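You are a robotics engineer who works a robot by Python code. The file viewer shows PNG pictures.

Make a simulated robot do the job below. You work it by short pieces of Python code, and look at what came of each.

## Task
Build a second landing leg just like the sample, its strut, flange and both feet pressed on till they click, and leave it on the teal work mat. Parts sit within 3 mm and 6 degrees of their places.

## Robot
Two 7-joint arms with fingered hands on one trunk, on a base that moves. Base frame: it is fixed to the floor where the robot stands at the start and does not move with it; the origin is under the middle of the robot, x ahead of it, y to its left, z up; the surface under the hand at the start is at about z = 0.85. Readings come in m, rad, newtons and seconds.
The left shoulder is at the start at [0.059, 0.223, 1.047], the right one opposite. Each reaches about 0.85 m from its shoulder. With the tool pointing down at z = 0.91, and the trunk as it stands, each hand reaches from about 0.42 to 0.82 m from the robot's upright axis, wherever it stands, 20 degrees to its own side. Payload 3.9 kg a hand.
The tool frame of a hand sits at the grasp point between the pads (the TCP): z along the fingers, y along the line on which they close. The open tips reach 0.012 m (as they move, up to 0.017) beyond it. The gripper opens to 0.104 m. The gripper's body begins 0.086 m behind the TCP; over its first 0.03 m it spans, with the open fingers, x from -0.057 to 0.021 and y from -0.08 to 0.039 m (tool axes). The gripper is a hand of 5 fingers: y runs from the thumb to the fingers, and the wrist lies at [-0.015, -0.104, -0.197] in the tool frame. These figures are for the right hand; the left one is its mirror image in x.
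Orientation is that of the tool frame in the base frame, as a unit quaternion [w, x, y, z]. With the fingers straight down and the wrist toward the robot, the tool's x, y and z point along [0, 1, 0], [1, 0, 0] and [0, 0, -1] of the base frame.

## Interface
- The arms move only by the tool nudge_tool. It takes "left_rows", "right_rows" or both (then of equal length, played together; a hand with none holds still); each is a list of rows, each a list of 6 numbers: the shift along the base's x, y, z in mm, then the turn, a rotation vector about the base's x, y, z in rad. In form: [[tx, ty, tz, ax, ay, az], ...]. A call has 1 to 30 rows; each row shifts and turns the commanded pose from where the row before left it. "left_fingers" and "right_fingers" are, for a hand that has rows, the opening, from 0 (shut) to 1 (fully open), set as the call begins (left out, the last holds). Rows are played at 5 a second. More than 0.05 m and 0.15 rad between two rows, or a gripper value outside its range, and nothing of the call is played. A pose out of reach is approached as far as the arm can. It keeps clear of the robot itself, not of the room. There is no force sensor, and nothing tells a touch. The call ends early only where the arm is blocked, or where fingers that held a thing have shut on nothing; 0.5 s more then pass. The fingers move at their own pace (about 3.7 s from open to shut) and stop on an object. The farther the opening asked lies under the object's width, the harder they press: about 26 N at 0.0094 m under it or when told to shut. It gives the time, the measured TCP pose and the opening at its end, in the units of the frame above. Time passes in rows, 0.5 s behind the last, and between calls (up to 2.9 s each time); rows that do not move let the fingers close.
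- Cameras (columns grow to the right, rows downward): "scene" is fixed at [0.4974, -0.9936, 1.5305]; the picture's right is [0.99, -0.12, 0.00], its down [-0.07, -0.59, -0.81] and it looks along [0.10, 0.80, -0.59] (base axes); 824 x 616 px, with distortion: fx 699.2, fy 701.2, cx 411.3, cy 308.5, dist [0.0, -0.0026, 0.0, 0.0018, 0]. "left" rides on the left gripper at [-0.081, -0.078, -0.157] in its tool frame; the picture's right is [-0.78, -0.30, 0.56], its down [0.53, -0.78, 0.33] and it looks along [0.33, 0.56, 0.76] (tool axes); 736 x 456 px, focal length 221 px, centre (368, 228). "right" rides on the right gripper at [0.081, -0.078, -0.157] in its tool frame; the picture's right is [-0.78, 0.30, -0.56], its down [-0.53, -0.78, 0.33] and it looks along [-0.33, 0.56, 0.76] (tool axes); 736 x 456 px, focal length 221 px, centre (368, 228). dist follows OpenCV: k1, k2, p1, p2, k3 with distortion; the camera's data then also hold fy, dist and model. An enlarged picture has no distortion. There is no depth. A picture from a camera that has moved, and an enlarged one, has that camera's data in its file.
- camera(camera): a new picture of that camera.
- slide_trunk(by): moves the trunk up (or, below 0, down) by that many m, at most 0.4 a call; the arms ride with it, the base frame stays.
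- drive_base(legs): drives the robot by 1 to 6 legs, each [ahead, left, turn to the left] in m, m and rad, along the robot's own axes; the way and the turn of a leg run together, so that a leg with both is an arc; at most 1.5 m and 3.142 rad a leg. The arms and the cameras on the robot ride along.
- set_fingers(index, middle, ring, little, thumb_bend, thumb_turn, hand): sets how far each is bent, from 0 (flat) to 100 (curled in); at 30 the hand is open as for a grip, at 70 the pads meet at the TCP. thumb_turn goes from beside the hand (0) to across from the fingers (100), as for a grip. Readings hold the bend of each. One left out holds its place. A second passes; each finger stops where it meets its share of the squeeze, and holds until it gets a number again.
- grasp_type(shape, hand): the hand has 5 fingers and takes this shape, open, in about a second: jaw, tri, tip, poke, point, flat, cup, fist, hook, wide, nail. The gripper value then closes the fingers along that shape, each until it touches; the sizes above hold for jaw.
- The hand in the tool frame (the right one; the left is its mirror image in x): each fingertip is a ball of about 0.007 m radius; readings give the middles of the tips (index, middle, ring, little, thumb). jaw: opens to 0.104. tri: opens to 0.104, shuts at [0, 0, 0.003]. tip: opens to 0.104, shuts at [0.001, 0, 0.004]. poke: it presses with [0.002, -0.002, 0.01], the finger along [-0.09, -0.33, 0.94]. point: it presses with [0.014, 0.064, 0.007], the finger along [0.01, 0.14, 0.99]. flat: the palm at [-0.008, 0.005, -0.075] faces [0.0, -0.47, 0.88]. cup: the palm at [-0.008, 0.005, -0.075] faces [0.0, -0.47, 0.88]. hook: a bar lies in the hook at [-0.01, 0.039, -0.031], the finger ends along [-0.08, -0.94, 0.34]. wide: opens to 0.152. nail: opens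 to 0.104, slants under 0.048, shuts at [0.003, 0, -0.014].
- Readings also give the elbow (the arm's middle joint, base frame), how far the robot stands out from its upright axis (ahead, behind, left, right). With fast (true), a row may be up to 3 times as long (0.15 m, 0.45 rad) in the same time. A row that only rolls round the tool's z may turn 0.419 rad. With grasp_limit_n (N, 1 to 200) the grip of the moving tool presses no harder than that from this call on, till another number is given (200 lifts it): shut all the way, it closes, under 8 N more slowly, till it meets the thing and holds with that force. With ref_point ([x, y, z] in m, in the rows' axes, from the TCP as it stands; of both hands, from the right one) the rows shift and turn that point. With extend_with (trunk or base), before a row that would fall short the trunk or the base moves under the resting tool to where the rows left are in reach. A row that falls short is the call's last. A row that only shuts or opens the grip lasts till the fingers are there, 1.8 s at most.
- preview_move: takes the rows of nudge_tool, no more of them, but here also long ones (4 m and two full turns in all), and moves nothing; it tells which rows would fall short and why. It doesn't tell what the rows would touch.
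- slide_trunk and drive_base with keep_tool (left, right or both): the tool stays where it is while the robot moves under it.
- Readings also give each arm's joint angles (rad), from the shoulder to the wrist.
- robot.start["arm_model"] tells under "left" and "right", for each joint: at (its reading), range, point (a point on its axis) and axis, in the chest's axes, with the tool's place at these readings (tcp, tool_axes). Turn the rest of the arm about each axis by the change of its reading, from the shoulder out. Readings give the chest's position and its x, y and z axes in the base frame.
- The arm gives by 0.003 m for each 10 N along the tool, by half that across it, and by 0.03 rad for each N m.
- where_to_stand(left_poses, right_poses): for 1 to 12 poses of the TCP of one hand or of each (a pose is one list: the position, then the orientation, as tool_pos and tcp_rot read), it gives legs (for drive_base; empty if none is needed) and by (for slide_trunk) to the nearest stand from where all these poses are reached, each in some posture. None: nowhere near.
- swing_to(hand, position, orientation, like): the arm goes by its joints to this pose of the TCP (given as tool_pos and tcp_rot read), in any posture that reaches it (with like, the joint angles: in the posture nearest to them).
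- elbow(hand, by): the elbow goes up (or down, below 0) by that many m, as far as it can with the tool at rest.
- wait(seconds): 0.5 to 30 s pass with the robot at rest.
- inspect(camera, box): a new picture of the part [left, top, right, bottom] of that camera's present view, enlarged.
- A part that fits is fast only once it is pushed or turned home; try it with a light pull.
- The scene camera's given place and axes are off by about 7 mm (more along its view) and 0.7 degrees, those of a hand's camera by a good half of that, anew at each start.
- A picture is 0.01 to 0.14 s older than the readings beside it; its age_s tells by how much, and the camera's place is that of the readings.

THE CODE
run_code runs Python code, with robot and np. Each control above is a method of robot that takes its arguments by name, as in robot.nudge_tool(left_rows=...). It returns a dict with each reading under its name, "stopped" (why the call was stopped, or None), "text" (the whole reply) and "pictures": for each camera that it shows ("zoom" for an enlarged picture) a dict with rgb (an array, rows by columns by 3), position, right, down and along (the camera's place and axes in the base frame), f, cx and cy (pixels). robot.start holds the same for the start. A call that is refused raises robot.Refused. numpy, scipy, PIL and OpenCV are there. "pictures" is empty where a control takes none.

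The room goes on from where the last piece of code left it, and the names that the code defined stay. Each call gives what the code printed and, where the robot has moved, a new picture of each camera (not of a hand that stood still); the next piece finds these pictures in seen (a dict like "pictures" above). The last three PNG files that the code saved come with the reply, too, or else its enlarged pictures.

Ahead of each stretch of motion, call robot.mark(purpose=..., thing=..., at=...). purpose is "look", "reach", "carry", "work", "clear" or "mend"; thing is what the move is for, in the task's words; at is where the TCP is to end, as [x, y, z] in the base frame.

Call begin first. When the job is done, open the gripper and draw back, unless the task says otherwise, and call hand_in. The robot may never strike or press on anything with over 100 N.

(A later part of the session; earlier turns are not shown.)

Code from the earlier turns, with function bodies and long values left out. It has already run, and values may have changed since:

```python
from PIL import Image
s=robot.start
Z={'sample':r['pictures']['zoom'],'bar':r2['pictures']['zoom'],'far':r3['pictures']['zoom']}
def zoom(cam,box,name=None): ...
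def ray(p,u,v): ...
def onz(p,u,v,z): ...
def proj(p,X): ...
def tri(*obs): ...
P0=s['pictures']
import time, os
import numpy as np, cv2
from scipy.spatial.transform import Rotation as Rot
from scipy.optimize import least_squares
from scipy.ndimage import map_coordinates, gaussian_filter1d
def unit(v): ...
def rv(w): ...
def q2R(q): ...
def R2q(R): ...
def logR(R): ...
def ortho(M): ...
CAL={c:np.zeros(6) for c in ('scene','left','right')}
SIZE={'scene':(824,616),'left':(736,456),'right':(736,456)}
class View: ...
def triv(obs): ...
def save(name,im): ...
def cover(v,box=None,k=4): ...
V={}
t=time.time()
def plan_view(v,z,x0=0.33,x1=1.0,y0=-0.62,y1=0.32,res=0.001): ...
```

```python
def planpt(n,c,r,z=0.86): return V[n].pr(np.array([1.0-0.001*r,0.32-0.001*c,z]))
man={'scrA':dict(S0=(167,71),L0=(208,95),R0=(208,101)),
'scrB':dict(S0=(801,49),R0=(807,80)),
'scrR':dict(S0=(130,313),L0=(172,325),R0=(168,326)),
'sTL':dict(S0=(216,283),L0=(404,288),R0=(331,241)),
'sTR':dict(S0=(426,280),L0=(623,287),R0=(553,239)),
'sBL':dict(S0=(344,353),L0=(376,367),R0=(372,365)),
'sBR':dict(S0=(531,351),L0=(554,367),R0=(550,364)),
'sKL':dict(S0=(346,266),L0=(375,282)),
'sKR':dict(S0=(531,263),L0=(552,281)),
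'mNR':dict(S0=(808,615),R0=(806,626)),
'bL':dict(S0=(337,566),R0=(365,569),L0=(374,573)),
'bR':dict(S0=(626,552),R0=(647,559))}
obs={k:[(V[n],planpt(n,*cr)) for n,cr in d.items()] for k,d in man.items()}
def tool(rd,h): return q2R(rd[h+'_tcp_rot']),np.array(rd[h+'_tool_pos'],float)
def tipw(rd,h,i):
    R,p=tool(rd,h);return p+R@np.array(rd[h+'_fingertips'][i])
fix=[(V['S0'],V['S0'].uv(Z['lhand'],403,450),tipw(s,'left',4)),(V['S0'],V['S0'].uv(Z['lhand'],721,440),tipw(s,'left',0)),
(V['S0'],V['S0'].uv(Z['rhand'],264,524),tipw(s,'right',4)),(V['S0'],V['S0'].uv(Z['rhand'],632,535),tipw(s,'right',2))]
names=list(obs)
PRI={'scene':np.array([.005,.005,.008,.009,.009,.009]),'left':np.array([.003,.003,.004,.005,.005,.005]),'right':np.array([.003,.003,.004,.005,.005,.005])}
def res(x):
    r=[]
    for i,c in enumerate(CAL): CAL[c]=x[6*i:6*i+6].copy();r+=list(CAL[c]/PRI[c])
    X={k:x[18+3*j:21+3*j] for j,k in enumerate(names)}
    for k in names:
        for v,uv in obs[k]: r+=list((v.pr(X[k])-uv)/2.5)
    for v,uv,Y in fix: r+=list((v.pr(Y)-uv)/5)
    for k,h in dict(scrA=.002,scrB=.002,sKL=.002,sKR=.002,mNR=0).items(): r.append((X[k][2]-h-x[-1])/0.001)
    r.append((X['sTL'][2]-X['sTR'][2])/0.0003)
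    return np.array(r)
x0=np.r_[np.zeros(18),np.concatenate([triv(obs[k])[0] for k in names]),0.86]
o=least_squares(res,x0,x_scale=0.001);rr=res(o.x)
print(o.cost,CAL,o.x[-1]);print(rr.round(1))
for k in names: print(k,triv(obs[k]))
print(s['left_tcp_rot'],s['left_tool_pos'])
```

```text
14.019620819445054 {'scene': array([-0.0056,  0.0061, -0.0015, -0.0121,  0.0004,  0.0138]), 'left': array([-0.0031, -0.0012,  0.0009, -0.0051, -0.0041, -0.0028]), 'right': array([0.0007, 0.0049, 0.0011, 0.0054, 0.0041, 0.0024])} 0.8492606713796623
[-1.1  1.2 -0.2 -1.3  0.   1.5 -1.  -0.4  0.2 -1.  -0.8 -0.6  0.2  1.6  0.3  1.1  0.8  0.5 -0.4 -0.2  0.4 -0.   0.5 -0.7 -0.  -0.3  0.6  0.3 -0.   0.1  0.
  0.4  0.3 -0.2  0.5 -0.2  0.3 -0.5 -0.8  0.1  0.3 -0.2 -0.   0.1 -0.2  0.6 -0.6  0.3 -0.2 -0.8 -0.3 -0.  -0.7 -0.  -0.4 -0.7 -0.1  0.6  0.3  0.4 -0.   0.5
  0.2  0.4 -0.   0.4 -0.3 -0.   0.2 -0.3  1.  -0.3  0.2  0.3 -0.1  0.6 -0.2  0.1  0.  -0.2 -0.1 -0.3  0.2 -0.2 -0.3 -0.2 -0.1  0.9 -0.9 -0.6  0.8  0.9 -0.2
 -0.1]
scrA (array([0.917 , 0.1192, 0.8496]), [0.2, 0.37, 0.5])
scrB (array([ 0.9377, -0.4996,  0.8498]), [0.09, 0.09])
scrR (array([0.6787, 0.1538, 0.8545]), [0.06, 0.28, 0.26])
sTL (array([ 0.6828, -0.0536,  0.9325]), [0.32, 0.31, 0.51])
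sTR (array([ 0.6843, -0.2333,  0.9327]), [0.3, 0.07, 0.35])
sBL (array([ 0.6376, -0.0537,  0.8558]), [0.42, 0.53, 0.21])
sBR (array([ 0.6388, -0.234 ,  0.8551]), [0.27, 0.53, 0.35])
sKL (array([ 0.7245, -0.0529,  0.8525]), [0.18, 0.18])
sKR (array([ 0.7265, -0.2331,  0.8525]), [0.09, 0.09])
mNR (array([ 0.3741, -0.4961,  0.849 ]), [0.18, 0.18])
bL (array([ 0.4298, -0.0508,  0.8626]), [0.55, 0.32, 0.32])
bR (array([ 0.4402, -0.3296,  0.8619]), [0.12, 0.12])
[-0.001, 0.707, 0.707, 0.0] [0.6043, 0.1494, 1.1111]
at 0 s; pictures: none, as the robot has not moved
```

```python
open('fit.py','w').write('''
SH=dict(Lb=.140,rr=.005,Lt=.022,Rt=.012,Rs=.0105,Ls=.036,Lst=.13,Rst=.008,Lp=.02,rp=.005,Lsl=.0425,Rsl=.009,
        tp=.006,Rp=.025,Hh=.026,Rh=.013,Ri=.009,fr0=.015,fr1=.020,fr2=.0235,fr3=.024,fr4=.0215,fr5=.016,fr6=.008,
        fs1=.01,fs2=.025,fs3=.04,fs4=.055,fs5=.068,fs6=.077,Le=.111,fh=.007)
def subs(kind):
    S=SH;c=.0015
    # (axis index, rings, colour class)
    if kind=='bar': return [(0,[(-S['Lb'],S['rr']-c),(-S['Lb']+c,S['rr']),(-S['Lt'],S['rr'])],'any'),(0,[(S['Lt'],S['rr']),(S['Lb']-c,S['rr']),(S['Lb'],S['rr']-c)],'any'),
        (0,[(-S['Lt'],S['Rt']-c),(-S['Lt']+c,S['Rt']),(S['Lt']-c,S['Rt']),(S['Lt'],S['Rt']-c)],'grey'),(1,[(.008,S['Rs']),(S['Ls'],S['Rs'])],'grey')]
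    if kind=='tee': return subs('bar')[2:]
    if kind=='strut': return [(0,[(-S['Lst'],S['Rst']-c),(-S['Lst']+c,S['Rst']),(0,S['Rst'])],'dark'),(0,[(0,S['rp']),(S['Lp']-c,S['rp']),(S['Lp'],S['rp']-c)],'any')]
    if kind=='sleeve': return [(0,[(-S['Lsl'],S['Rsl']),(S['Lsl'],S['Rsl'])],'orange')]
    if kind=='foot': return [(0,[(0,S['fr0'])]+[(S['fs%d'%i],S['fr%d'%i]) for i in range(1,NF)],'grey')]
    if kind=='flange': return [(0,[(0,S['Rp']),(S['tp'],S['Rp'])],'blue'),(0,[(S['tp'],S['Rh']),(S['Hh'],S['Rh'])],'blue')]
    return KINDS[kind]()
NF=7
KINDS={}
def ringpt(ax,sr,th):
    a=sr[...,0];r=sr[...,1];u=r*np.cos(th);w=r*np.sin(th)
    return np.stack([a,u,w],-1) if ax==0 else np.stack([u,a,w],-1)
class Obj:
    def __init__(s,kind,p,ex,ey=None):
        s.kind=kind;s.p=np.array(p,float);ex=unit(ex)
        if ey is None: ey=np.cross([0,0,1],ex) if abs(ex[2])<.9 else np.array([1.,0,0])
        ey=unit(np.array(ey)-ex*(ex@np.array(ey)));s.R=np.c_[ex,ey,np.cross(ex,ey)]
    def w(s,X): return np.asarray(X)@s.R.T+s.p
    def __repr__(s):
        e=s.R[:,0];return f"{s.kind} p={s.p} ex={e} (head {np.degrees(np.arctan2(e[1],e[0])):.2f} el {np.degrees(np.arcsin(e[2])):.2f}) ey={s.R[:,1]}"
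def local(kind,C):
    out=np.zeros((len(C),3))
    for k,(ax,rings,_) in enumerate(subs(kind)):
        m=C[:,0]==k
        if m.any():
            rg=np.array(rings);c=C[m]
            out[m]=ringpt(ax,rg[c[:,1].astype(int)],c[:,2])*(1-c[:,5:6])+ringpt(ax,rg[c[:,3].astype(int)],c[:,4])*c[:,5:6]
    return out
def contour(o,v,step=5):
    th=np.linspace(0,2*np.pi,96,endpoint=False);H=[];C=[];N=[];U=[]
    sb=subs(o.kind)
    for k,(ax,rings,_) in enumerate(sb):
        rg=np.array(rings);I=np.repeat(np.arange(len(rg)),len(th));T=np.tile(th,len(rg))
        X=o.w(ringpt(ax,rg[I],T))
        if v.depth(X).min()<.02: H.append(None);continue
        P=v.pr(X)
        h=cv2.convexHull(P.astype(np.float32),returnPoints=False)[:,0];H.append(P[h].astype(np.float32))
        h2=np.roll(h,-1);e=P[h2]-P[h];L=np.linalg.norm(e,axis=1)+1e-9;cum=np.r_[0,np.cumsum(L)]
        q=np.arange(0,cum[-1],max(step,cum[-1]/260));j=np.searchsorted(cum,q,side='right')-1;t=(q-cum[j])/L[j]
        n=np.c_[e[j,1],-e[j,0]]/L[j,None];n*=np.sign(((P[h[j]]-P.mean(0))*n).sum(1))[:,None]
        C.append(np.c_[np.full(len(j),k),I[h[j]],T[h[j]],I[h2[j]],T[h2[j]],t]);N.append(n)
    if not C: return np.zeros((0,6)),np.zeros((0,2)),np.zeros((0,2))
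    C=np.vstack(C);N=np.vstack(N);U=v.pr(o.w(local(o.kind,C)))
    keep=np.ones(len(C),bool)
    for k,h in enumerate(H):
        if h is None or sb[k][2]=='ring': continue
        for i in np.where((C[:,0]!=k)&keep)[0]:
            if sb[int(C[i,0])][2]!='ring' and cv2.pointPolygonTest(h,(float(U[i,0]),float(U[i,1])),True)>-2: keep[i]=False
    return C[keep],U[keep],N[keep]
def iscol(c,cl):
    r,g,b=c[:,0],c[:,1],c[:,2];mx=c.max(1)+1e-3;mn=c.min(1)
    if cl=='orange': return (r>1.3*g)&(r>1.6*b)
    if cl=='blue': return (b>1.25*g)&(b>1.5*r)
    if cl=='grey': return ((mx-mn)/mx<.33)&(mx>40)
    if cl=='dark': return (mx<115)&(mx-mn<32)
    return ~((g>1.4*b)&(r>1.15*b))
def edges(o,v,w,thr=2.0):
    C,U,N=contour(o,v)
    if len(C)==0: return None
    g=np.arange(-w-5,w+5.01,.5);T=np.c_[-N[:,1],N[:,0]]
    G=U[:,None,None]+g[None,None,:,None]*N[:,None,None]+np.array([-1.5,0,1.5])[None,:,None,None]*T[:,None,None]
    im,ok=v.sample(G.reshape(len(U),-1,2));im=im.reshape(len(U),3,-1,3).mean(1);ok=ok.all(1)
    f=np.dstack([im.mean(2),1.5*(im[...,0]-im[...,1]),1.5*(im[...,2]-im[...,1])])
    d=np.linalg.norm(gaussian_filter1d(f,2.0,axis=1,order=1),axis=2)*2
    pk=(d>=np.roll(d,1,1))&(d>=np.roll(d,-1,1))&(np.abs(g)<=w)[None]
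    sb=subs(o.kind)
    for k in range(len(sb)):
        m=C[:,0]==k
        if m.any():
            pk[m]&=iscol(np.roll(im[m],7,1).reshape(-1,3),sb[k][2]).reshape(m.sum(),-1)
            if sb[k][2] in('orange','blue'): pk[m]&=~iscol(np.roll(im[m],-8,1).reshape(-1,3),sb[k][2]).reshape(m.sum(),-1)
    sc=d*pk*np.exp(-.5*(g/w)**2)[None];j=np.clip(sc.argmax(1),1,len(g)-2);i=np.arange(len(j))
    a,b,c=d[i,j-1],d[i,j],d[i,j+1];off=g[j]+.25*(a-c)/np.minimum(a-2*b+c,-1e-6)
    ok&=(sc[i,j]>thr)
    mk=getattr(o,'mask',None)
    if mk is not None: ok&=mk(v,local(o.kind,C),U)
    if ok.sum()<3: return None
    return dict(o=o,v=v,C=C[ok],E=U[ok]+off[ok,None]*N[ok],N=N[ok])
def eres(b): return ((b['v'].pr(b['o'].w(local(b['o'].kind,b['C'])))-b['E'])*b['N']).sum(1)
def rob(r,k=1.5): return np.sign(r)*k*np.sqrt(np.log1p((r/k)**2))
def fit(pairs,ws=(20,10,5,3),shape=(),prior=(.02,.3),quiet=False):
    # pairs: [(obj,[views])]
    ref=[(o.R.copy(),o.p.copy()) for o,_ in pairs];S0=np.array([SH[k] for k in shape]);n=len(pairs)
    x=np.zeros(6*n+len(shape))
    pr=np.r_[np.tile(np.r_[np.ones(3)*prior[0],np.ones(3)*prior[1]],n),[.002]*len(shape)]
    for w in ws:
        B=[b for o,vs in pairs for v in vs for b in [edges(o,v,w)] if b]
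        def f(x):
            for i,(o,_) in enumerate(pairs):
                o.p=ref[i][1]+ref[i][0]@x[6*i:6*i+3];o.R=ref[i][0]@rv(x[6*i+3:6*i+6])
            for j,k in enumerate(shape): SH[k]=S0[j]+x[6*n+j]
            return np.concatenate([rob(eres(b),max(1,w/4))/3 for b in B]+[x/pr])
        sol=least_squares(f,x,x_scale=pr,max_nfev=25);x=sol.x;f(x)
    if not quiet:
        for o,_ in pairs: print(o,[(b['v'].cam,len(b['E']),round(float(np.median(np.abs(eres(b)))),2)) for b in B if b['o'] is o])
        if shape: print({k:round(float(SH[k])*1000,2) for k in shape})
    return B
def over(objs,v,n=400,B=None,c=None,half=None,pts=()):
    objs=objs if isinstance(objs,(list,tuple)) else [objs]
    Us=[contour(o,v)[1] for o in objs]
    if c is None:
        U=np.vstack(Us);c=(U.min(0)+U.max(0))/2;half=(U.max(0)-U.min(0)).max()*.6
    else:
        half=half*v.F/v.depth(c);c=v.pr(c)
    im,m=v.crop(c,half,n)
    for U in Us:
        for u in m(U)[::2]: cv2.circle(im,(int(round(u[0]*16)),int(round(u[1]*16))),10,(255,255,0),-1,cv2.LINE_AA,4)
    for b in (B or []):
        if b['v'] is v:
            for u in m(b['E'])[1::2]: cv2.circle(im,(int(round(u[0]*16)),int(round(u[1]*16))),8,(255,0,255),-1,cv2.LINE_AA,4)
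    for X in pts:
        u=m(v.pr(X[:3]));r=(X[3]*v.F/v.depth(X[:3])*n/(2*half)) if len(X)>3 else 2
        cv2.circle(im,(int(round(u[0]*16)),int(round(u[1]*16))),int(r*16),(255,60,60),1,cv2.LINE_AA,4)
    return im
def grid(ims,cols=3):
    ims=list(ims)+[np.zeros_like(ims[0])]*((-len(ims))%cols)
    return np.vstack([np.hstack(ims[i:i+cols]) for i in range(0,len(ims),cols)])
''')
exec(open('fit.py').read())
S0,L0,R0=V['S0'],V['L0'],V['R0']
O={}
a,b=triv(obs['bL'])[0],triv(obs['bR'])[0]
O['bar']=Obj('bar',(a+b)/2,a-b,[1,0,0])
a,b=S0.onz(S0.uv(Z['strut'],139,315),.8575),S0.onz(S0.uv(Z['strut'],752,273),.8575);print(np.linalg.norm(a-b))
O['strut']=Obj('strut',a,a-b)
a,b=S0.onz(S0.uv(Z['bar'],536,450),.8585),S0.onz(S0.uv(Z['bar'],557,586),.8585);print(np.linalg.norm(a-b))
O['slN']=Obj('sleeve',(a+b)/2,a-b)
def tz(*a): return triv([(v,v.uv(Z[z],x,y)) for v,z,x,y in a])
a,b=tz((S0,'far',255,224),(L0,'lfar',252,384))[0],tz((S0,'far',458,266),(L0,'lfar',258,267))[0];print(np.linalg.norm(a-b))
O['slF']=Obj('sleeve',(a+b)/2,b-a)
a=tz((S0,'far',468,94),(L0,'lfar',96,322));print(a)
O['flange']=Obj('flange',[a[0][0],a[0][1],.8495],[0,0,1])
a=tz((R0,'rfoot',70,347),(L0,'lfoot',508,272));print(a);b=L0.onz(L0.uv(Z['lfoot'],205,170),.874)
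O['ftN']=Obj('foot',a[0],b-a[0]);print(np.linalg.norm(a[0]-b))
a=L0.onz(L0.uv(Z['lfar'],462,177),.874);b=tz((S0,'far',455,450),(L0,'lfar',528,138));print(a,b)
O['ftF']=Obj('foot',a,b[0]-a)
PV={'bar':[S0,R0],'strut':[S0,R0],'slN':[S0,R0],'slF':[S0,L0,R0],'flange':[S0,L0,R0],'ftN':[L0,R0],'ftF':[S0,L0,R0]}
B=fit([(O['bar'],PV['bar'])],shape=['Lb','rr','Lt','Rt','Rs','Ls'])
B+=fit([(O['strut'],PV['strut'])],shape=['Lst','Rst','Lp','rp'])
B+=fit([(O[k],PV[k]) for k in('slN','slF')],shape=['Lsl','Rsl'])
B+=fit([(O['flange'],PV['flange'])],shape=['tp','Rp','Hh','Rh'])
B+=fit([(O[k],PV[k]) for k in('ftN','ftF')],ws=(25,20,10,5,3),shape=['fr%d'%i for i in range(7)]+['fs%d'%i for i in range(1,7)])
save('o.png',grid([over(O[k],v,300) for k in PV for v in PV[k]],5))
```

```text
0.12978602022346938
0.08612721939190333
0.08691344735032823
(array([0.8632, 0.1337, 0.8739]), [0.39, 0.39])
(array([0.473 , 0.0617, 0.8732]), [0.93, 0.93])
0.06882389102558681
[ 0.7904 -0.0905  0.874 ] (array([ 0.7871, -0.1246,  0.8756]), [0.29, 0.29])
bar p=[ 0.4349 -0.1897  0.862 ] ex=[-0.0354  0.9993 -0.0091] (head 92.03 el -0.52) ey=[ 0.9977  0.0348 -0.0577] [('scene', 335, 0.47), ('right', 564, 0.18)]
{'Lb': 140.46, 'rr': 4.71, 'Lt': 21.91, 'Rt': 11.98, 'Rs': 10.5, 'Ls': 35.76}
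strut p=[ 0.4202 -0.402   0.8574] ex=[-0.9991  0.0423 -0.0079] (head 177.57 el -0.45) ey=[-0.0424 -0.999   0.0118] [('scene', 62, 0.14), ('right', 127, 0.33)]
{'Lst': 129.41, 'Rst': 8.67, 'Lp': 19.63, 'rp': 5.0}
sleeve p=[ 0.5713 -0.4825  0.8589] ex=[ 0.0285  0.9996 -0.0094] (head 88.37 el -0.54) ey=[-0.9961  0.0292  0.0831] [('scene', 177, 0.07), ('right', 19, 1.75)]
sleeve p=[0.7932 0.0456 0.858 ] ex=[ 0.8528 -0.5222  0.005 ] (head -31.48 el 0.29) ey=[0.5218 0.8524 0.0328] [('scene', 139, 0.31), ('left', 118, 0.54), ('right', 147, 1.07)]
{'Lsl': 43.19, 'Rsl': 9.04}
flange p=[0.8636 0.1345 0.8492] ex=[-0.0034  0.0069  1.    ] (head 116.24 el 89.56) ey=[ 0.9992 -0.0394  0.0037] [('scene', 93, 0.38), ('left', 74, 1.19), ('right', 76, 0.8)]
{'tp': 6.05, 'Rp': 24.81, 'Hh': 24.1, 'Rh': 12.91}
foot p=[0.4727 0.062  0.8726] ex=[0.5753 0.8176 0.0232] (head 54.87 el 1.33) ey=[-0.8118  0.5673  0.1383] [('left', 233, 0.26), ('right', 56, 1.32)]
foot p=[ 0.7899 -0.09    0.8735] ex=[-0.0513 -0.9986  0.0095] (head -92.94 el 0.54) ey=[ 0.9779 -0.0483  0.2034] [('scene', 125, 0.27), ('left', 174, 0.56), ('right', 127, 0.96)]
{'fr0': 16.31, 'fr1': 22.38, 'fr2': 25.29, 'fr3': 25.22, 'fr4': 22.46, 'fr5': 16.6, 'fr6': 6.87, 'fs1': 9.17, 'fs2': 21.86, 'fs3': 41.63, 'fs4': 53.97, 'fs5': 63.85, 'fs6': 70.37}
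at 0 s; pictures: o.png
```

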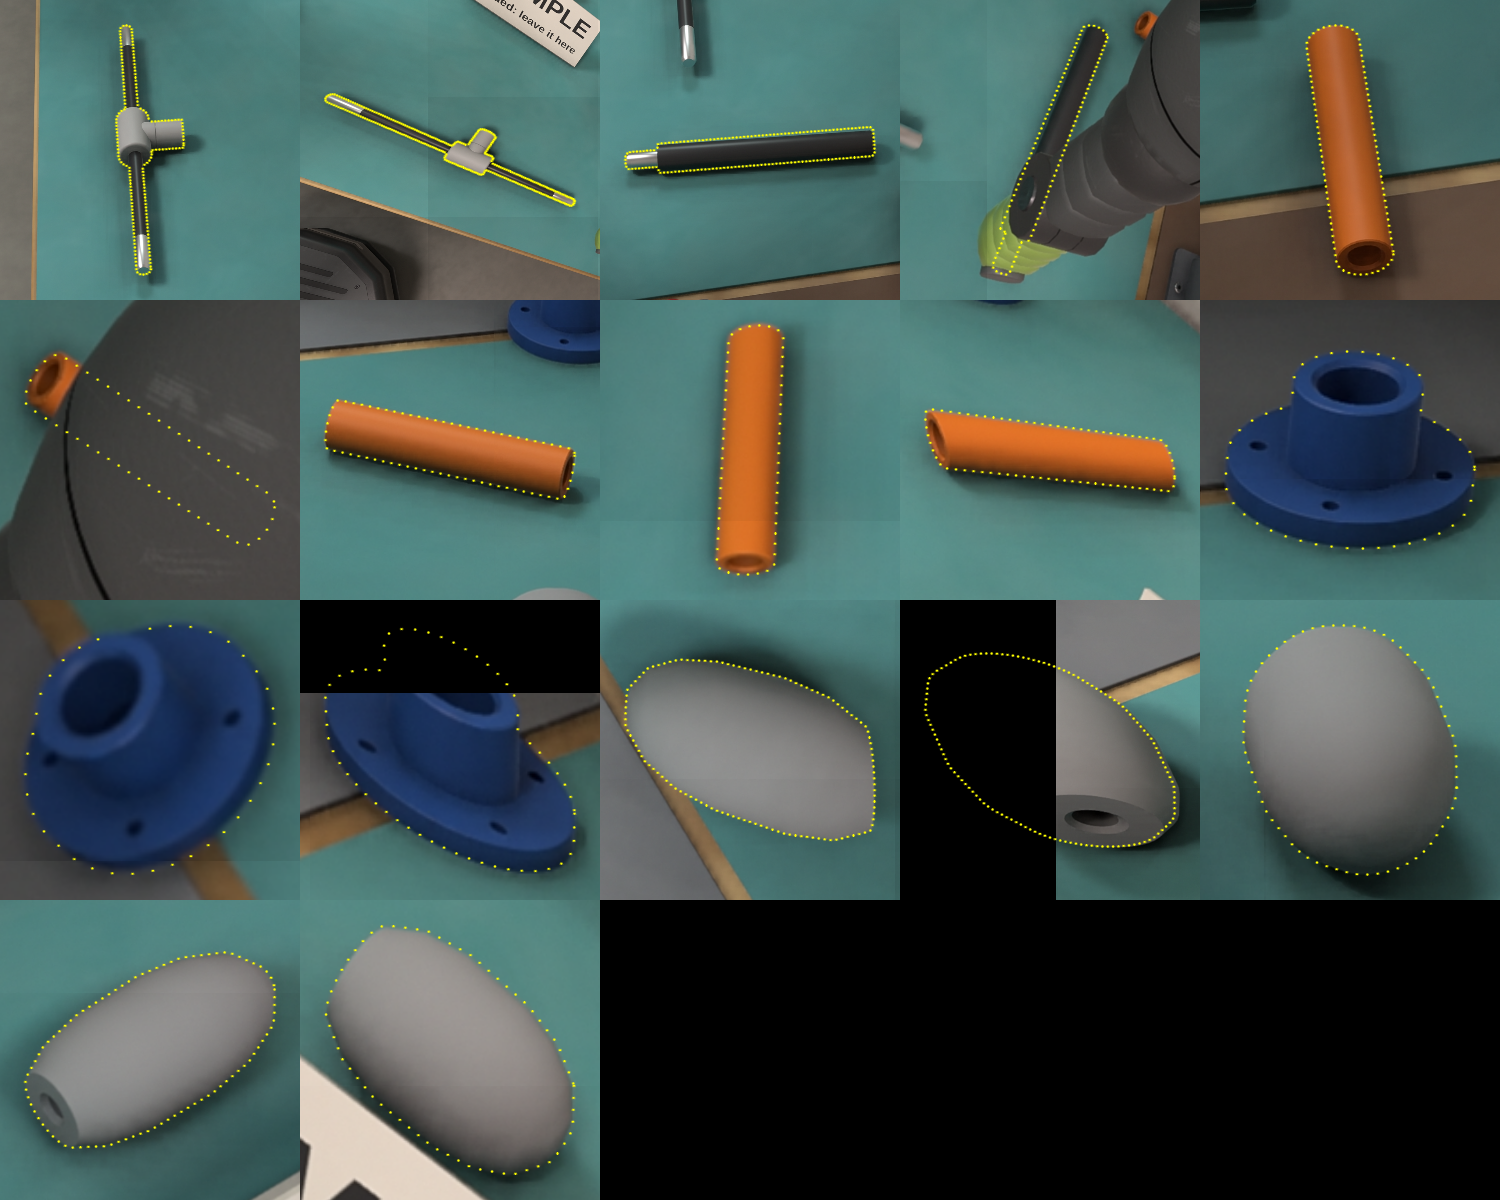

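```python
SH.update(dF=.111,dF2=.111,dS=.036,dFl=.172,dsl=.066,dsl2=.066)
def footr(d,sg): return [(sg*(d+a),r) for a,r in subs('foot')[0][1]]
def leg():
    S=SH
    return subs('tee')+[(0,[(S['dsl']-S['Lsl'],S['Rsl']),(S['dsl']+S['Lsl'],S['Rsl'])],'orange'),(0,[(-S['dsl2']-S['Lsl'],S['Rsl']),(-S['dsl2']+S['Lsl'],S['Rsl'])],'orange'),
      (0,footr(S['dF'],1),'grey'),(0,footr(S['dF2'],-1),'grey'),(1,[(S['dS'],S['Rst']),(S['dS']+S['Lst'],S['Rst'])],'dark'),
      (1,[(S['dFl']-S['tp'],S['Rp']),(S['dFl'],S['Rp'])],'blue'),(1,[(S['dFl']-S['Hh'],S['Rh']),(S['dFl']-S['tp'],S['Rh'])],'blue')]
KINDS['leg']=leg
c=S0.onz(S0.uv(Z['sample'],420,268),.874);a=S0.onz(S0.uv(Z['sample'],326,133),.874);b=S0.onz(S0.uv(Z['sample'],115,334),.874)
O['sample']=Obj('leg',c,a-c,b-c);PV['sample']=[S0,L0,R0]
print(O['sample'],np.linalg.norm(a-c),np.linalg.norm(b-c))
B=fit([(O['sample'],PV['sample'])],shape=['dF','dF2','dFl'])
im1=grid([over(O['sample'],S0,500),over([],S0,500,c=O['slN'].w([-.043,0,0]),half=.02),over([],S0,500,c=O['sample'].w([0,.17,0]),half=.04)])
save('o.png',im1)
open('kin.py','w').write('''
AM=robot.start['arm_model']
def chest(rd): return ortho(np.array(rd['chest axes']).T),np.array(rd['chest position'],float)
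def fk(h,q,ch):
    m=AM[h];R,p=ch;R=R.copy();p=p.copy();P=[];A=[]
    for i in range(7):
        a=unit(m['axis'][i]);c=np.array(m['point'][i]);P.append(p+R@c);A.append(R@a)
        D=rv(a*(q[i]-m['at'][i]));p=p+R@(c-D@c);R=R@D
    return R@TA[h],p+R@np.array(m['tcp']),np.array(P),np.array(A)
TA={h:ortho(np.array(AM[h]['tool_axes']).T) for h in AM}
RG=np.array(AM['left']['range'])
def ik(h,R,p,q0,ch,it=60,cen=.05):
    q=np.array(q0,float);mid=RG.mean(1);hw=(RG[:,1]-RG[:,0])/2
    for k in range(it):
        Rc,pc,P,A=fk(h,q,ch);e=np.r_[p-pc,.3*logR(R@Rc.T)]
        if k>8 and np.linalg.norm(e)<1e-4:break
        J=np.vstack([np.cross(A,pc-P).T,.3*A.T]);w=np.ones(7)
        for _ in range(3):
            Jw=J*w;Ji=Jw.T@np.linalg.inv(Jw@Jw.T+1e-4*np.eye(6))
            dq=Ji@e+(w*((np.eye(7)-Ji@Jw)@(-cen*w*((q-mid)/hw)**5)) if k<8 else 0)
            bad=((q+dq<RG[:,0])&(q<=RG[:,0]+1e-6))|((q+dq>RG[:,1])&(q>=RG[:,1]-1e-6))
            if not bad.any():break
            w[bad]=0
        q=np.clip(q+dq*min(1,.3/(np.abs(dq).max()+1e-9)),RG[:,0],RG[:,1])
    Rc,pc,P,A=fk(h,q,ch)
    return q,np.linalg.norm(np.r_[p-pc,.3*logR(R@Rc.T)]),P
RD0=np.array([[0,1,0],[1,0,0],[0,0,-1.]]).T
def ori(yaw=0,tilt=0,roll=0):
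    # yaw about base z; tilt about tool x (fingers swing forward); roll about tool y
    return rv([0,0,np.radians(yaw)])@rv([0,-np.radians(tilt),0])@RD0@rv([0,np.radians(roll),0])
def track(h,q,ch,poses,show=True):
    R,p,_,_=fk(h,q,ch);out=[]
    for nm,R1,p1 in poses:
        p1=np.array(p1,float);w=logR(R1@R.T);n=int(max(np.linalg.norm(p1-p)/.03,np.linalg.norm(w)/.12))+1;me=0
        for k in range(1,n+1):
            q,e,P=ik(h,rv(w*k/n)@R,p+(p1-p)*k/n,q,ch);me=max(me,e)
        R,p=R1,p1;out.append((q,P))
        if show: print(f"{h[0]} {nm:12s} err {e*1000:5.1f}/{me*1000:5.1f} marg {np.minimum(q-RG[:,0],RG[:,1]-q).min():.2f} q {q.round(2)} elbow {P[3].round(2)} wrist {P[5].round(2)}")
    return out
''')
exec(open('kin.py').read())
ch=chest(s)
for h in('left','right'): print(fk(h,s[h+'_joint angles'],ch)[:2],s[h+'_tool_pos'])
```

```text
leg p=[ 0.8364 -0.4333  0.874 ] ex=[-0.1275  0.9918  0.    ] (head 97.32 el 0.00) ey=[-0.9918 -0.1275  0.    ] 0.10893358853090353 0.17105024823977594
leg p=[ 0.8376 -0.431   0.8728] ex=[-0.1369  0.9904  0.0165] (head 97.87 el 0.95) ey=[-0.9906 -0.137   0.0047] [('scene', 753, 0.31), ('left', 239, 0.64), ('right', 247, 1.35)]
{'dF': 107.06, 'dF2': 108.72, 'dFl': 172.68}
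(array([[-0.0004,  1.    , -0.0004],
       [ 1.    ,  0.0004,  0.0002],
       [ 0.0002, -0.0004, -1.    ]]), array([0.6027, 0.1506, 1.1132])) [0.6043, 0.1494, 1.1111]
(array([[ 0.0003,  1.    ,  0.0013],
       [ 1.    , -0.0003, -0.0007],
       [-0.0007,  0.0013, -1.    ]]), array([ 0.4432, -0.2946,  1.0823])) [0.4449, -0.2957, 1.0798]
at 0 s; pictures: o.png
```

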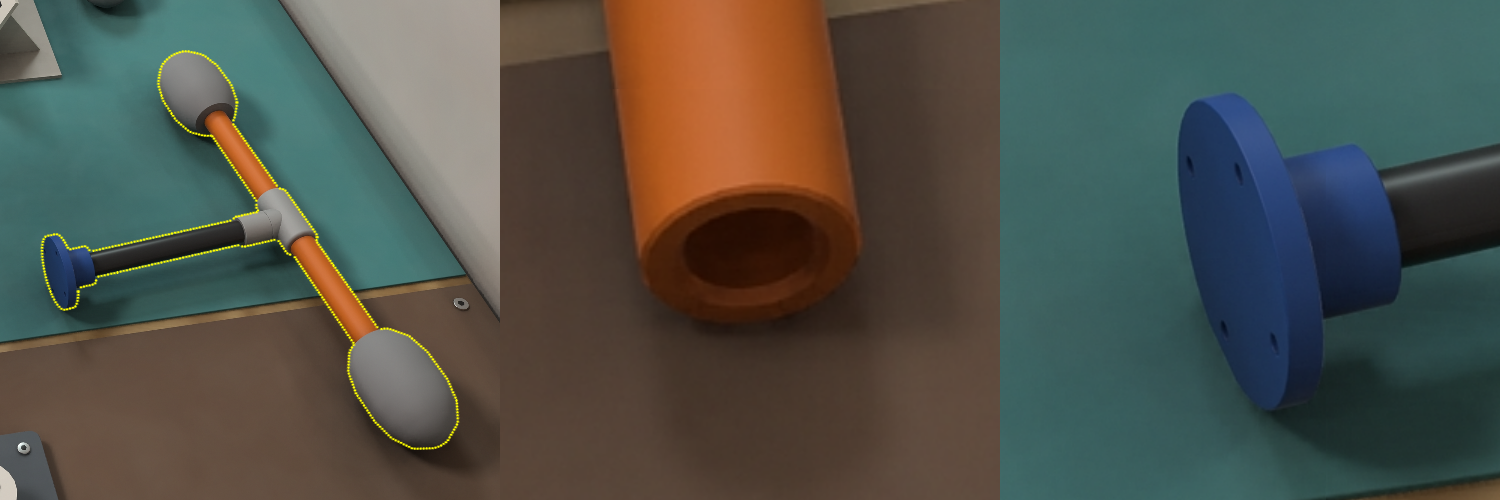

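```python
def chmove(ch,dx=0,dy=0,th=0,dz=0):
    Rz=rv([0,0,np.radians(th)]);return Rz@ch[0],Rz@ch[1]+np.array([dx,dy,dz])
def cup(hd):
    z=np.array([np.cos(np.radians(hd)),np.sin(np.radians(hd)),0]);x=np.array([0,0,1.]);return np.c_[x,np.cross(z,x),z]
def ey(yaw): return rv([0,0,np.radians(yaw)])@np.array([0,1.,0])
def ex(yaw): return rv([0,0,np.radians(yaw)])@np.array([1.,0,0])
def plan(ch,T=np.array([.54,-.13,1.0]),Y=0,tl=65,tr=10):
    track('right',s['right_joint angles'],ch,[('bar',ori(2,15),[.437,-.252,.865]),('hold',ori(Y,tr),T-.062*ey(Y)),('slN up',ori(-2,0),[.571,-.5,.95]),('slN',ori(-2,0),[.571,-.5,.863]),
      ('sl pre',ori(Y,tr),T-.22*ey(Y)),('sl on',ori(Y,tr),T-.1*ey(Y)),('ftF up',ori(-3,0),[.788,-.122,1.0]),('ftF',ori(-3,0),[.788,-.122,.878]),('ftF up',ori(-3,0),[.788,-.122,1.0]),('ft on',ori(Y,tr),T-.14*ey(Y)),
      ('strut',ori(87.6,0),[.46,-.404,.862]),('up',ori(87.6,0),[.46,-.404,.96]),('mid',cup(20),[.7,-.25,1.1]),('cup',cup(50),[.863,.134,1.05]),('cup',cup(50),[.863,.134,.945]),('cup',cup(50),[.863,.134,1.05]),('mid',cup(20),[.7,-.25,1.1]),
      ('ins',ori(50,20),T+.08*ex(-40)),('lay',ori(70,20),[.5,-.25,.877])])
    track('left',s['left_joint angles'],ch,[('slF',ori(58.5,0),[.78,.053,.863]),('up',ori(58.5,0),[.78,.053,.98]),('sl pre',ori(Y,tl),T+.22*ey(Y)),('sl on',ori(Y,tl),T+.1*ey(Y)),('ftN',ori(-35,15),[.491,.088,.878]),
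      ('ft on',ori(Y,tl),T+.14*ey(Y)),('tee',ori(Y,tl),T),('tee2',ori(-40,tl),T)])
plan(ch)
print()
track('left',s['left_joint angles'],ch,[('slF',ori(-121.5,0),[.806,.038,.863])]);
print(robot.where_to_stand(left_poses=[[.78,.053,.863]+R2q(ori(58.5))],right_poses=[[.863,.134,.945]+R2q(cup(50)),[.788,-.122,.878]+R2q(ori(-3))])['text'])
```

```text
r bar          err   1.7/  1.7 marg 0.00 q [ 1.25  1.35 -1.13  2.51 -2.49  1.25 -1.92] elbow [ 0.14 -0.54  1.01] wrist [ 0.29 -0.27  1.03]
r hold         err   0.0/  0.0 marg 0.45 q [ 1.81  0.88 -1.21  2.03 -2.09  1.55 -2.07] elbow [ 0.28 -0.46  1.07] wrist [ 0.4  -0.21  1.18]
r slN up       err   0.0/  0.0 marg 0.03 q [ 1.82  1.27 -1.35  1.4  -1.7   1.23 -2.97] elbow [ 0.18 -0.53  1.06] wrist [ 0.47 -0.51  1.15]
r slN          err   0.0/  0.0 marg 0.07 q [ 1.67  1.31 -1.43  1.45 -1.72  1.   -2.93] elbow [ 0.16 -0.53  1.04] wrist [ 0.47 -0.51  1.06]
r sl pre       err   0.0/  0.0 marg 0.54 q [ 1.9   1.27 -1.33  1.93 -1.89  1.27 -2.46] elbow [ 0.17 -0.53  1.07] wrist [ 0.4  -0.36  1.18]
r sl on        err   0.0/  0.0 marg 0.48 q [ 1.96  1.01 -1.39  2.03 -2.01  1.41 -2.12] elbow [ 0.25 -0.49  1.09] wrist [ 0.4  -0.24  1.18]
r ftF up       err  17.5/ 17.5 marg 0.00 q [ 1.97 -0.12 -1.56  0.03 -1.69  1.17 -2.91] elbow [ 0.37 -0.16  1.12] wrist [ 0.67 -0.13  1.19]
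r ftF          err   0.1/ 12.5 marg 0.20 q [ 1.8  -0.03 -1.66  0.24 -1.7   1.   -2.76] elbow [ 0.39 -0.19  1.06] wrist [ 0.68 -0.13  1.08]
r ftF up       err  17.7/ 17.7 marg 0.00 q [ 1.97 -0.12 -1.67  0.03 -1.57  1.16 -2.91] elbow [ 0.37 -0.16  1.12] wrist [ 0.67 -0.13  1.19]
r ft on        err 221.1/221.1 marg 0.00 q [ 2.12  0.06 -1.66  0.03 -1.57  1.54 -3.  ] elbow [ 0.37 -0.22  1.17] wrist [ 0.65 -0.25  1.28]
r strut        err 589.4/589.4 marg 0.00 q [ 1.71 -0.13 -1.67  0.03 -1.77  1.39 -3.  ] elbow [ 0.38 -0.16  1.03] wrist [ 0.68 -0.13  1.02]
r up           err 553.1/591.9 marg 0.00 q [ 2.15  0.29 -0.87  0.03 -1.41  2.01 -3.  ] elbow [ 0.35 -0.3   1.19] wrist [ 0.61 -0.4   1.29]
r mid          err 206.7/526.2 marg 0.00 q [ 1.79 -0.1  -2.57  0.03  0.88 -0.63 -3.  ] elbow [ 0.39 -0.18  1.04] wrist [ 0.69 -0.15  1.07]
r cup          err  42.9/196.7 marg 0.00 q [ 1.72 -0.4  -2.53  0.03  0.9  -0.19 -3.  ] elbow [ 0.36 -0.08  1.02] wrist [0.64 0.03 1.02]
r cup          err  36.0/ 65.1 marg 0.00 q [ 1.59 -0.4  -2.57  0.07  0.18 -0.3  -2.36] elbow [ 0.35 -0.09  0.98] wrist [0.63 0.03 0.94]
r cup          err  30.6/ 32.5 marg 0.00 q [ 1.76 -0.4  -2.57  0.07  0.58 -0.2  -2.71] elbow [ 0.36 -0.08  1.03] wrist [0.64 0.03 1.04]
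r mid          err 206.7/206.7 marg 0.00 q [ 1.79 -0.1  -2.57  0.03  0.88 -0.63 -3.  ] elbow [ 0.39 -0.18  1.04] wrist [ 0.69 -0.15  1.07]
r ins          err 315.0/315.0 marg 0.00 q [ 2.09 -0.17 -1.53  0.03 -1.49  1.32 -3.  ] elbow [ 0.36 -0.15  1.16] wrist [ 0.64 -0.1   1.26]
r lay          err 474.1/474.1 marg 0.00 q [ 1.88 -0.2  -1.61  0.03 -1.48  1.35 -3.  ] elbow [ 0.37 -0.14  1.09] wrist [ 0.67 -0.09  1.13]
l slF          err  67.2/ 67.2 marg 0.19 q [ 1.71 -0.21 -1.29  0.33  0.58 -1.58  1.52] elbow [0.38 0.13 1.04] wrist [ 0.65 -0.    1.05]
l up           err  78.6/ 78.6 marg 0.19 q [ 1.88 -0.21 -1.22  0.33  0.58 -1.71  1.42] elbow [0.37 0.14 1.1 ] wrist [0.64 0.   1.16]
l sl pre       err   0.0/ 43.3 marg 0.19 q [ 1.66  0.65 -1.71  2.32 -0.38 -1.7   1.64] elbow [0.33 0.41 1.02] wrist [0.32 0.1  0.99]
l sl on        err   0.0/  0.0 marg 0.23 q [ 1.45  0.24 -1.5   2.07 -0.5  -1.77  1.39] elbow [0.37 0.28 0.95] wrist [ 0.32 -0.02  0.99]
l ftN          err   0.0/  0.0 marg 0.30 q [ 1.45  0.9  -1.25  2.22  0.88 -1.05  0.79] elbow [0.27 0.47 0.99] wrist [0.38 0.19 1.04]
l ft on        err   0.0/  0.0 marg 0.34 q [ 1.26  0.34 -1.32  2.17 -0.59 -1.64  1.24] elbow [0.34 0.31 0.9 ] wrist [0.32 0.02 0.99]
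l tee          err   0.0/  0.0 marg 0.28 q [ 1.17 -0.12 -1.28  1.78 -0.78 -1.6   1.14] elbow [0.33 0.17 0.88] wrist [ 0.32 -0.12  0.99]
l tee2         err   0.0/  0.0 marg 0.54 q [ 1.2   0.32 -1.18  1.98 -0.35 -0.76  1.26] elbow [0.33 0.31 0.89] wrist [0.38 0.02 0.99]

l slF          err 171.5/171.5 marg 0.00 q [ 1.77 -0.1  -0.97  0.03  1.48 -1.73 -1.91] elbow [0.38 0.17 1.07] wrist [0.69 0.15 1.07]
legs: [[0.15, -0.075, 0.0]]
by: -0.1
at 0 s; pictures: scene
```

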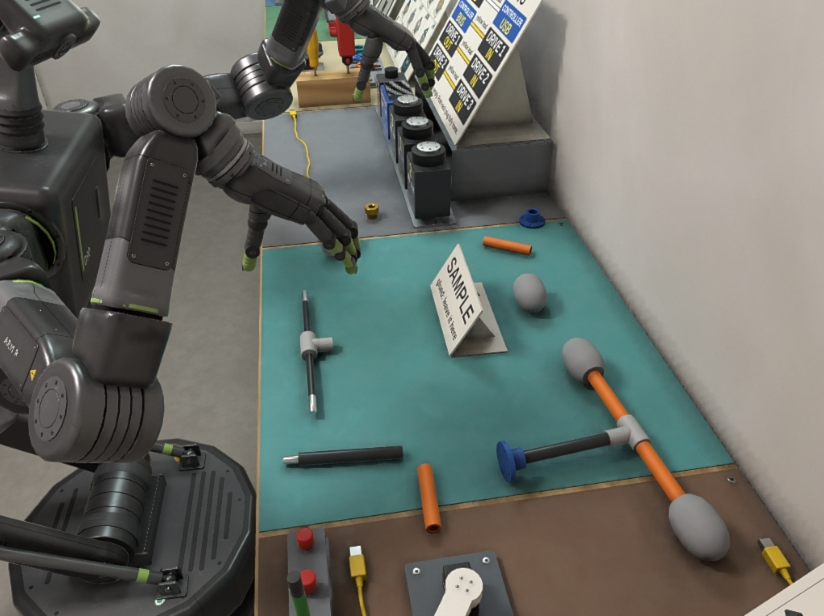

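```python
def wrap(a): return (a+np.pi)%(2*np.pi)-np.pi
def ikq3(h,R,p,q0,ch):
    q=np.array(q0,float);W=p+R@np.array([.0151 if h=='left' else -.0151,-.1044,-.1972])
    for k in range(30):
        _,_,P,A=fk(h,q,ch);e=W-P[5]
        if np.linalg.norm(e)<1e-4:break
        J=np.cross(A,P[5]-P).T[:,[0,1,3]];d=J.T@np.linalg.solve(J@J.T+1e-5*np.eye(3),e);q[[0,1,3]]+=d*min(1,.4/np.abs(d).max());q[3]=max(q[3],.2)
    else: return []
    Rc,_,P,A=fk(h,np.r_[q[:4],0,0,0],ch);sg=np.sign(A[4]@A[6]);Bm=ortho(np.c_[np.cross(A[5],A[4]),A[5],A[4]])
    a,b,c=Rot.from_matrix(Bm.T@R@Rc.T@Bm).as_euler('ZYZ')
    return [(np.r_[q[:4],a,b,sg*c],P),(np.r_[q[:4],wrap(a+np.pi),-b,wrap(sg*c+np.pi)],P)]
def marg(q): return np.minimum(q-RG[:,0],RG[:,1]-q).min()
def sols(h,nm,R,p,ch,q3s=(-.6,-1.0,-1.4,-1.8)):
    t=f'{h[0]} {nm:8s}'
    for q3 in q3s:
        r=ikq3(h,R,np.array(p,float),[1.4,.5,q3,1.4,0,0,0],ch)
        if not r: t+=' | none';continue
        q,P=r[1];t+=f" | {' '.join('%.1f'%a for a in q)} m{marg(q):.2f}/{marg(r[0][0]):.2f} e{P[3][0]:.2f},{P[3][2]:.2f}"
    print(t)
c1=chmove(ch,.05,-.03,-22);c2=chmove(ch,.07,0,18)
T=np.array([.53,-.18,.89]);Y=-15
for a in [('bar',ori(2,20),[.437,-.252,.865]),('hold',ori(Y,0),T-.062*ey(Y)),('slN',ori(-2,0),[.571,-.5,.863]),('sl pre',ori(Y,0),T-.22*ey(Y)),('strut',ori(87.6,0),[.44,-.404,.862]),('lay',ori(70,10),[.5,-.25,.877])]: sols('right',*a,c1)
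for a in [('slF',ori(58.5,5),[.775,.057,.863]),('slFup',ori(40,20),[.74,.057,.93]),('sl pre',ori(Y,30),T+.22*ey(Y)),('ftN',ori(-35,25),[.491,.088,.878]),('tee',ori(Y,35),T)]: sols('left',*a,c1)
print()
T=np.array([.53,.05,.93]);Y=0
for a in [('slN',ori(-2,0),[.571,-.5,.863]),('ftF',ori(-3,0),[.788,-.122,.885]),('ftFup',ori(-3,0),[.788,-.122,.98]),('ft on',ori(Y,0),T-.14*ey(Y)),('strut',ori(87.6,0),[.44,-.404,.862]),('cup45',cup(45),[.863,.134,.964]),('cup60',cup(60),[.863,.134,.964]),('ins',ori(50,0,20),[.53,-.05,.95]),('lay',ori(70,10),[.5,-.15,.877])]: sols('right',*a,c2)
for a in [('tee',ori(Y,35),T),('aside',ori(-40,35),[.48,.22,.97]),('ins',ori(-40,40),[.49,-.02,.97])]: sols('left',*a,c2)
print(ori(50,0,20)[:,0])
save('o.png',grid([R0.crop(R0.uv(P0['right'],90,380),600,500)[0],cv2.resize(zoom('scene',[0,400,290,616])['rgb'],(500,500))],2))
```

```text
r bar      | 0.7 0.4 -0.6 2.4 0.3 -1.7 0.5 m0.06/0.03 e0.14,0.79 | 1.1 0.7 -1.0 2.4 0.4 -1.5 1.0 m0.06/0.06 e0.15,0.89 | 1.4 0.8 -1.4 2.4 0.5 -1.3 1.3 m0.06/0.06 e0.16,0.98 | 1.8 0.8 -1.8 2.4 0.5 -1.2 1.5 m0.06/0.06 e0.17,1.06
r hold     | 1.0 0.0 -0.6 1.9 0.2 -2.1 0.6 m-0.06/-0.06 e0.27,0.85 | 1.4 0.3 -1.0 1.9 0.7 -1.9 1.1 m0.15/0.15 e0.27,0.94 | 1.7 0.4 -1.4 1.9 1.0 -1.6 1.3 m0.43/0.43 e0.26,1.04 | 2.1 0.4 -1.8 1.9 1.2 -1.3 1.5 m0.58/0.58 e0.25,1.14
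r slN      | 1.2 0.6 -0.6 1.4 0.9 -1.4 0.1 m0.57/-0.06 e0.20,0.92 | 1.4 0.7 -1.0 1.4 1.1 -1.2 0.2 m0.77/0.06 e0.18,0.98 | 1.7 0.8 -1.4 1.4 1.3 -1.0 0.3 m0.96/0.14 e0.17,1.03 | 1.9 0.8 -1.8 1.4 1.5 -0.9 0.3 m0.77/0.17 e0.17,1.08
r sl pre   | 1.1 0.6 -0.6 2.0 0.8 -1.8 0.7 m0.20/0.20 e0.17,0.90 | 1.4 0.8 -1.0 2.0 1.0 -1.6 0.9 m0.44/0.44 e0.15,0.98 | 1.7 0.9 -1.4 2.0 1.1 -1.4 1.0 m0.49/0.49 e0.13,1.04 | 2.0 0.9 -1.8 2.0 1.2 -1.2 1.1 m0.49/0.49 e0.13,1.11
r strut    | 1.2 0.6 -0.6 1.5 1.7 -1.9 -1.1 m0.11/0.11 e0.18,0.92 | 1.4 0.8 -1.0 1.5 1.9 -1.7 -1.2 m0.34/0.34 e0.16,0.98 | 1.7 0.8 -1.4 1.5 2.1 -1.5 -1.3 m0.52/0.52 e0.15,1.03 | 1.9 0.8 -1.8 1.5 2.3 -1.3 -1.4 m0.53/0.67 e0.15,1.08
r lay      | 1.1 0.4 -0.6 1.6 1.5 -1.6 -0.7 m0.42/0.42 e0.23,0.88 | 1.4 0.6 -1.0 1.6 1.8 -1.3 -0.7 m0.72/0.54 e0.21,0.95 | 1.6 0.7 -1.4 1.6 2.0 -1.0 -0.8 m0.83/0.63 e0.20,1.02 | 1.9 0.6 -1.8 1.6 2.3 -0.8 -0.9 m0.52/0.77 e0.20,1.09
l slF      | 1.3 0.4 -0.6 1.2 -0.0 -2.1 1.4 m-0.06/-0.24 e0.49,0.93 | 1.5 0.5 -1.0 1.2 0.4 -2.0 1.7 m-0.02/-0.02 e0.51,0.97 | 1.7 0.6 -1.4 1.2 0.8 -1.9 1.8 m0.09/0.09 e0.51,1.03 | 1.9 0.6 -1.8 1.2 1.1 -1.8 2.0 m0.24/0.24 e0.51,1.08
l slFup    | 1.2 0.4 -0.6 1.6 -0.2 -2.1 1.1 m-0.09/-0.09 e0.48,0.90 | 1.4 0.6 -1.0 1.6 0.2 -2.1 1.4 m-0.09/-0.09 e0.50,0.97 | 1.7 0.7 -1.4 1.6 0.5 -2.0 1.7 m0.00/0.00 e0.50,1.04 | 2.0 0.7 -1.8 1.6 0.8 -1.9 1.9 m0.14/0.14 e0.50,1.10
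l sl pre   | 0.7 1.1 -0.6 2.5 0.2 -1.5 1.2 m-0.01/-0.06 e0.39,0.92 | 1.1 1.2 -1.0 2.5 0.2 -1.4 1.4 m-0.01/-0.04 e0.40,0.98 | 1.4 1.3 -1.4 2.5 0.2 -1.4 1.5 m-0.01/-0.04 e0.41,1.01 | 1.8 1.3 -1.8 2.5 0.2 -1.4 1.6 m-0.01/-0.04 e0.41,1.05
l ftN      | 0.2 2.3 -0.6 2.7 -0.5 -0.7 2.4 m-0.20/-0.20 e0.30,1.25 | 0.8 1.9 -1.0 2.7 0.1 -0.6 1.6 m-0.20/-0.20 e0.26,1.13 | 1.3 1.9 -1.4 2.7 0.3 -0.7 1.3 m-0.20/-0.20 e0.24,1.08 | 1.8 1.9 -1.8 2.7 0.5 -0.7 1.1 m-0.20/-0.20 e0.23,1.04
l tee      | 0.4 -0.3 -0.6 2.2 -0.8 -1.4 0.3 m0.11/0.11 e0.23,0.75 | 0.9 0.2 -1.0 2.2 -0.4 -1.8 0.9 m0.16/0.14 e0.41,0.81 | 1.3 0.4 -1.4 2.2 -0.1 -2.0 1.4 m0.04/-0.23 e0.49,0.93 | 1.8 0.4 -1.8 2.2 0.3 -1.9 1.9 m0.10/0.02 e0.52,1.05

r slN      | none | none | 1.5 2.1 -1.4 1.8 1.6 -0.8 0.2 m0.51/0.02 e0.16,1.08 | 2.3 2.1 -1.8 1.8 1.3 -1.2 0.1 m0.50/-0.04 e0.18,0.97
r ftF      | 1.2 0.7 -0.6 1.5 0.6 -1.6 0.7 m0.37/0.31 e0.48,0.93 | 1.5 0.8 -1.0 1.5 0.8 -1.5 0.9 m0.52/0.52 e0.48,0.99 | 1.7 0.9 -1.4 1.5 1.0 -1.3 1.0 m0.67/0.67 e0.48,1.04 | 2.0 0.9 -1.8 1.5 1.2 -1.2 1.1 m0.77/0.77 e0.48,1.09
r ftFup    | 1.5 0.6 -0.6 1.4 0.6 -1.8 0.6 m0.22/0.22 e0.50,0.99 | 1.7 0.8 -1.0 1.4 0.9 -1.6 0.8 m0.38/0.38 e0.50,1.04 | 1.9 0.8 -1.4 1.4 1.1 -1.5 0.9 m0.54/0.54 e0.49,1.09 | 2.2 0.8 -1.8 1.4 1.3 -1.3 1.0 m0.71/0.71 e0.47,1.14
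r ft on    | 1.2 0.8 -0.6 2.4 0.9 -2.2 1.3 m-0.22/-0.22 e0.47,0.94 | 1.6 1.0 -1.0 2.4 1.1 -2.0 1.5 m0.05/0.05 e0.46,1.02 | 1.9 1.1 -1.4 2.4 1.2 -1.8 1.6 m0.09/0.09 e0.45,1.08 | 2.3 1.1 -1.8 2.4 1.3 -1.6 1.7 m0.09/0.09 e0.43,1.13
r strut    | none | none | 1.5 2.1 -1.4 1.9 2.3 -1.4 -1.5 m0.46/0.46 e0.15,1.09 | 2.3 2.1 -1.8 1.9 2.0 -1.8 -1.3 m0.21/0.21 e0.17,0.96
r cup45    | 1.1 0.1 -0.6 1.3 -0.6 -0.8 2.6 m0.40/0.32 e0.46,0.85 | 1.2 0.3 -1.0 1.3 -0.4 -0.9 2.9 m0.10/0.17 e0.49,0.90 | 1.5 0.4 -1.4 1.3 -0.3 -1.0 -3.1 m-0.11/0.01 e0.51,0.96 | 1.7 0.4 -1.8 1.3 -0.1 -1.1 -2.9 m0.15/-0.16 e0.52,1.02
r cup60    | 1.1 0.3 -0.6 1.3 -0.2 -0.5 2.4 m0.61/-0.05 e0.46,0.86 | 1.2 0.4 -1.0 1.3 -0.3 -0.6 2.8 m0.15/0.02 e0.49,0.91 | 1.5 0.5 -1.4 1.3 -0.3 -0.7 -3.1 m-0.07/0.02 e0.51,0.97 | 1.7 0.5 -1.8 1.3 -0.3 -0.7 -2.7 m0.26/-0.01 e0.52,1.03
r ins      | 1.2 1.1 -0.6 2.1 1.7 -1.4 0.5 m0.38/0.35 e0.42,0.98 | 1.5 1.2 -1.0 2.1 1.8 -1.2 0.5 m0.38/0.32 e0.41,1.03 | 1.9 1.3 -1.4 2.1 1.8 -1.1 0.4 m0.38/0.29 e0.40,1.06 | 2.2 1.3 -1.8 2.1 1.9 -1.0 0.4 m0.38/0.26 e0.39,1.09
r lay      | 0.6 1.9 -0.6 2.3 2.1 -0.6 -0.6 m0.18/0.18 e0.27,1.13 | 1.1 1.8 -1.0 2.3 2.0 -0.7 -0.5 m0.18/0.18 e0.27,1.08 | 1.6 1.7 -1.4 2.3 1.9 -0.8 -0.4 m0.18/0.18 e0.27,1.05 | 2.0 1.7 -1.8 2.3 1.9 -0.9 -0.4 m0.18/0.18 e0.27,1.03
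l tee      | none | 0.9 -0.1 -1.0 2.2 -0.3 -1.7 0.7 m0.31/0.01 e0.28,0.81 | 1.4 0.2 -1.4 2.2 0.1 -1.8 1.3 m0.25/-0.17 e0.35,0.95 | 2.0 0.1 -1.8 2.2 0.4 -1.6 1.9 m0.31/0.14 e0.35,1.12
l aside    | 1.0 0.9 -0.6 2.2 1.4 -0.8 0.1 m0.26/-0.07 e0.13,0.93 | 1.3 1.1 -1.0 2.2 1.4 -0.6 0.1 m0.26/-0.00 e0.12,0.99 | 1.7 1.2 -1.4 2.2 1.4 -0.4 0.2 m0.26/0.04 e0.11,1.04 | 2.0 1.2 -1.8 2.2 1.4 -0.3 0.2 m0.26/0.10 e0.11,1.08
l ins      | 0.6 -0.3 -0.6 2.3 0.3 -1.5 -0.1 m0.08/-0.03 e0.23,0.78 | 1.1 0.2 -1.0 2.3 0.5 -1.2 0.6 m0.24/0.17 e0.30,0.87 | 1.6 0.4 -1.4 2.3 0.4 -1.0 1.2 m0.24/0.10 e0.32,1.00 | 2.0 0.4 -1.8 2.3 0.2 -0.8 1.7 m0.24/-0.08 e0.32,1.13
[-0.7198  0.604   0.342 ]
at 0 s; pictures: o.png
```

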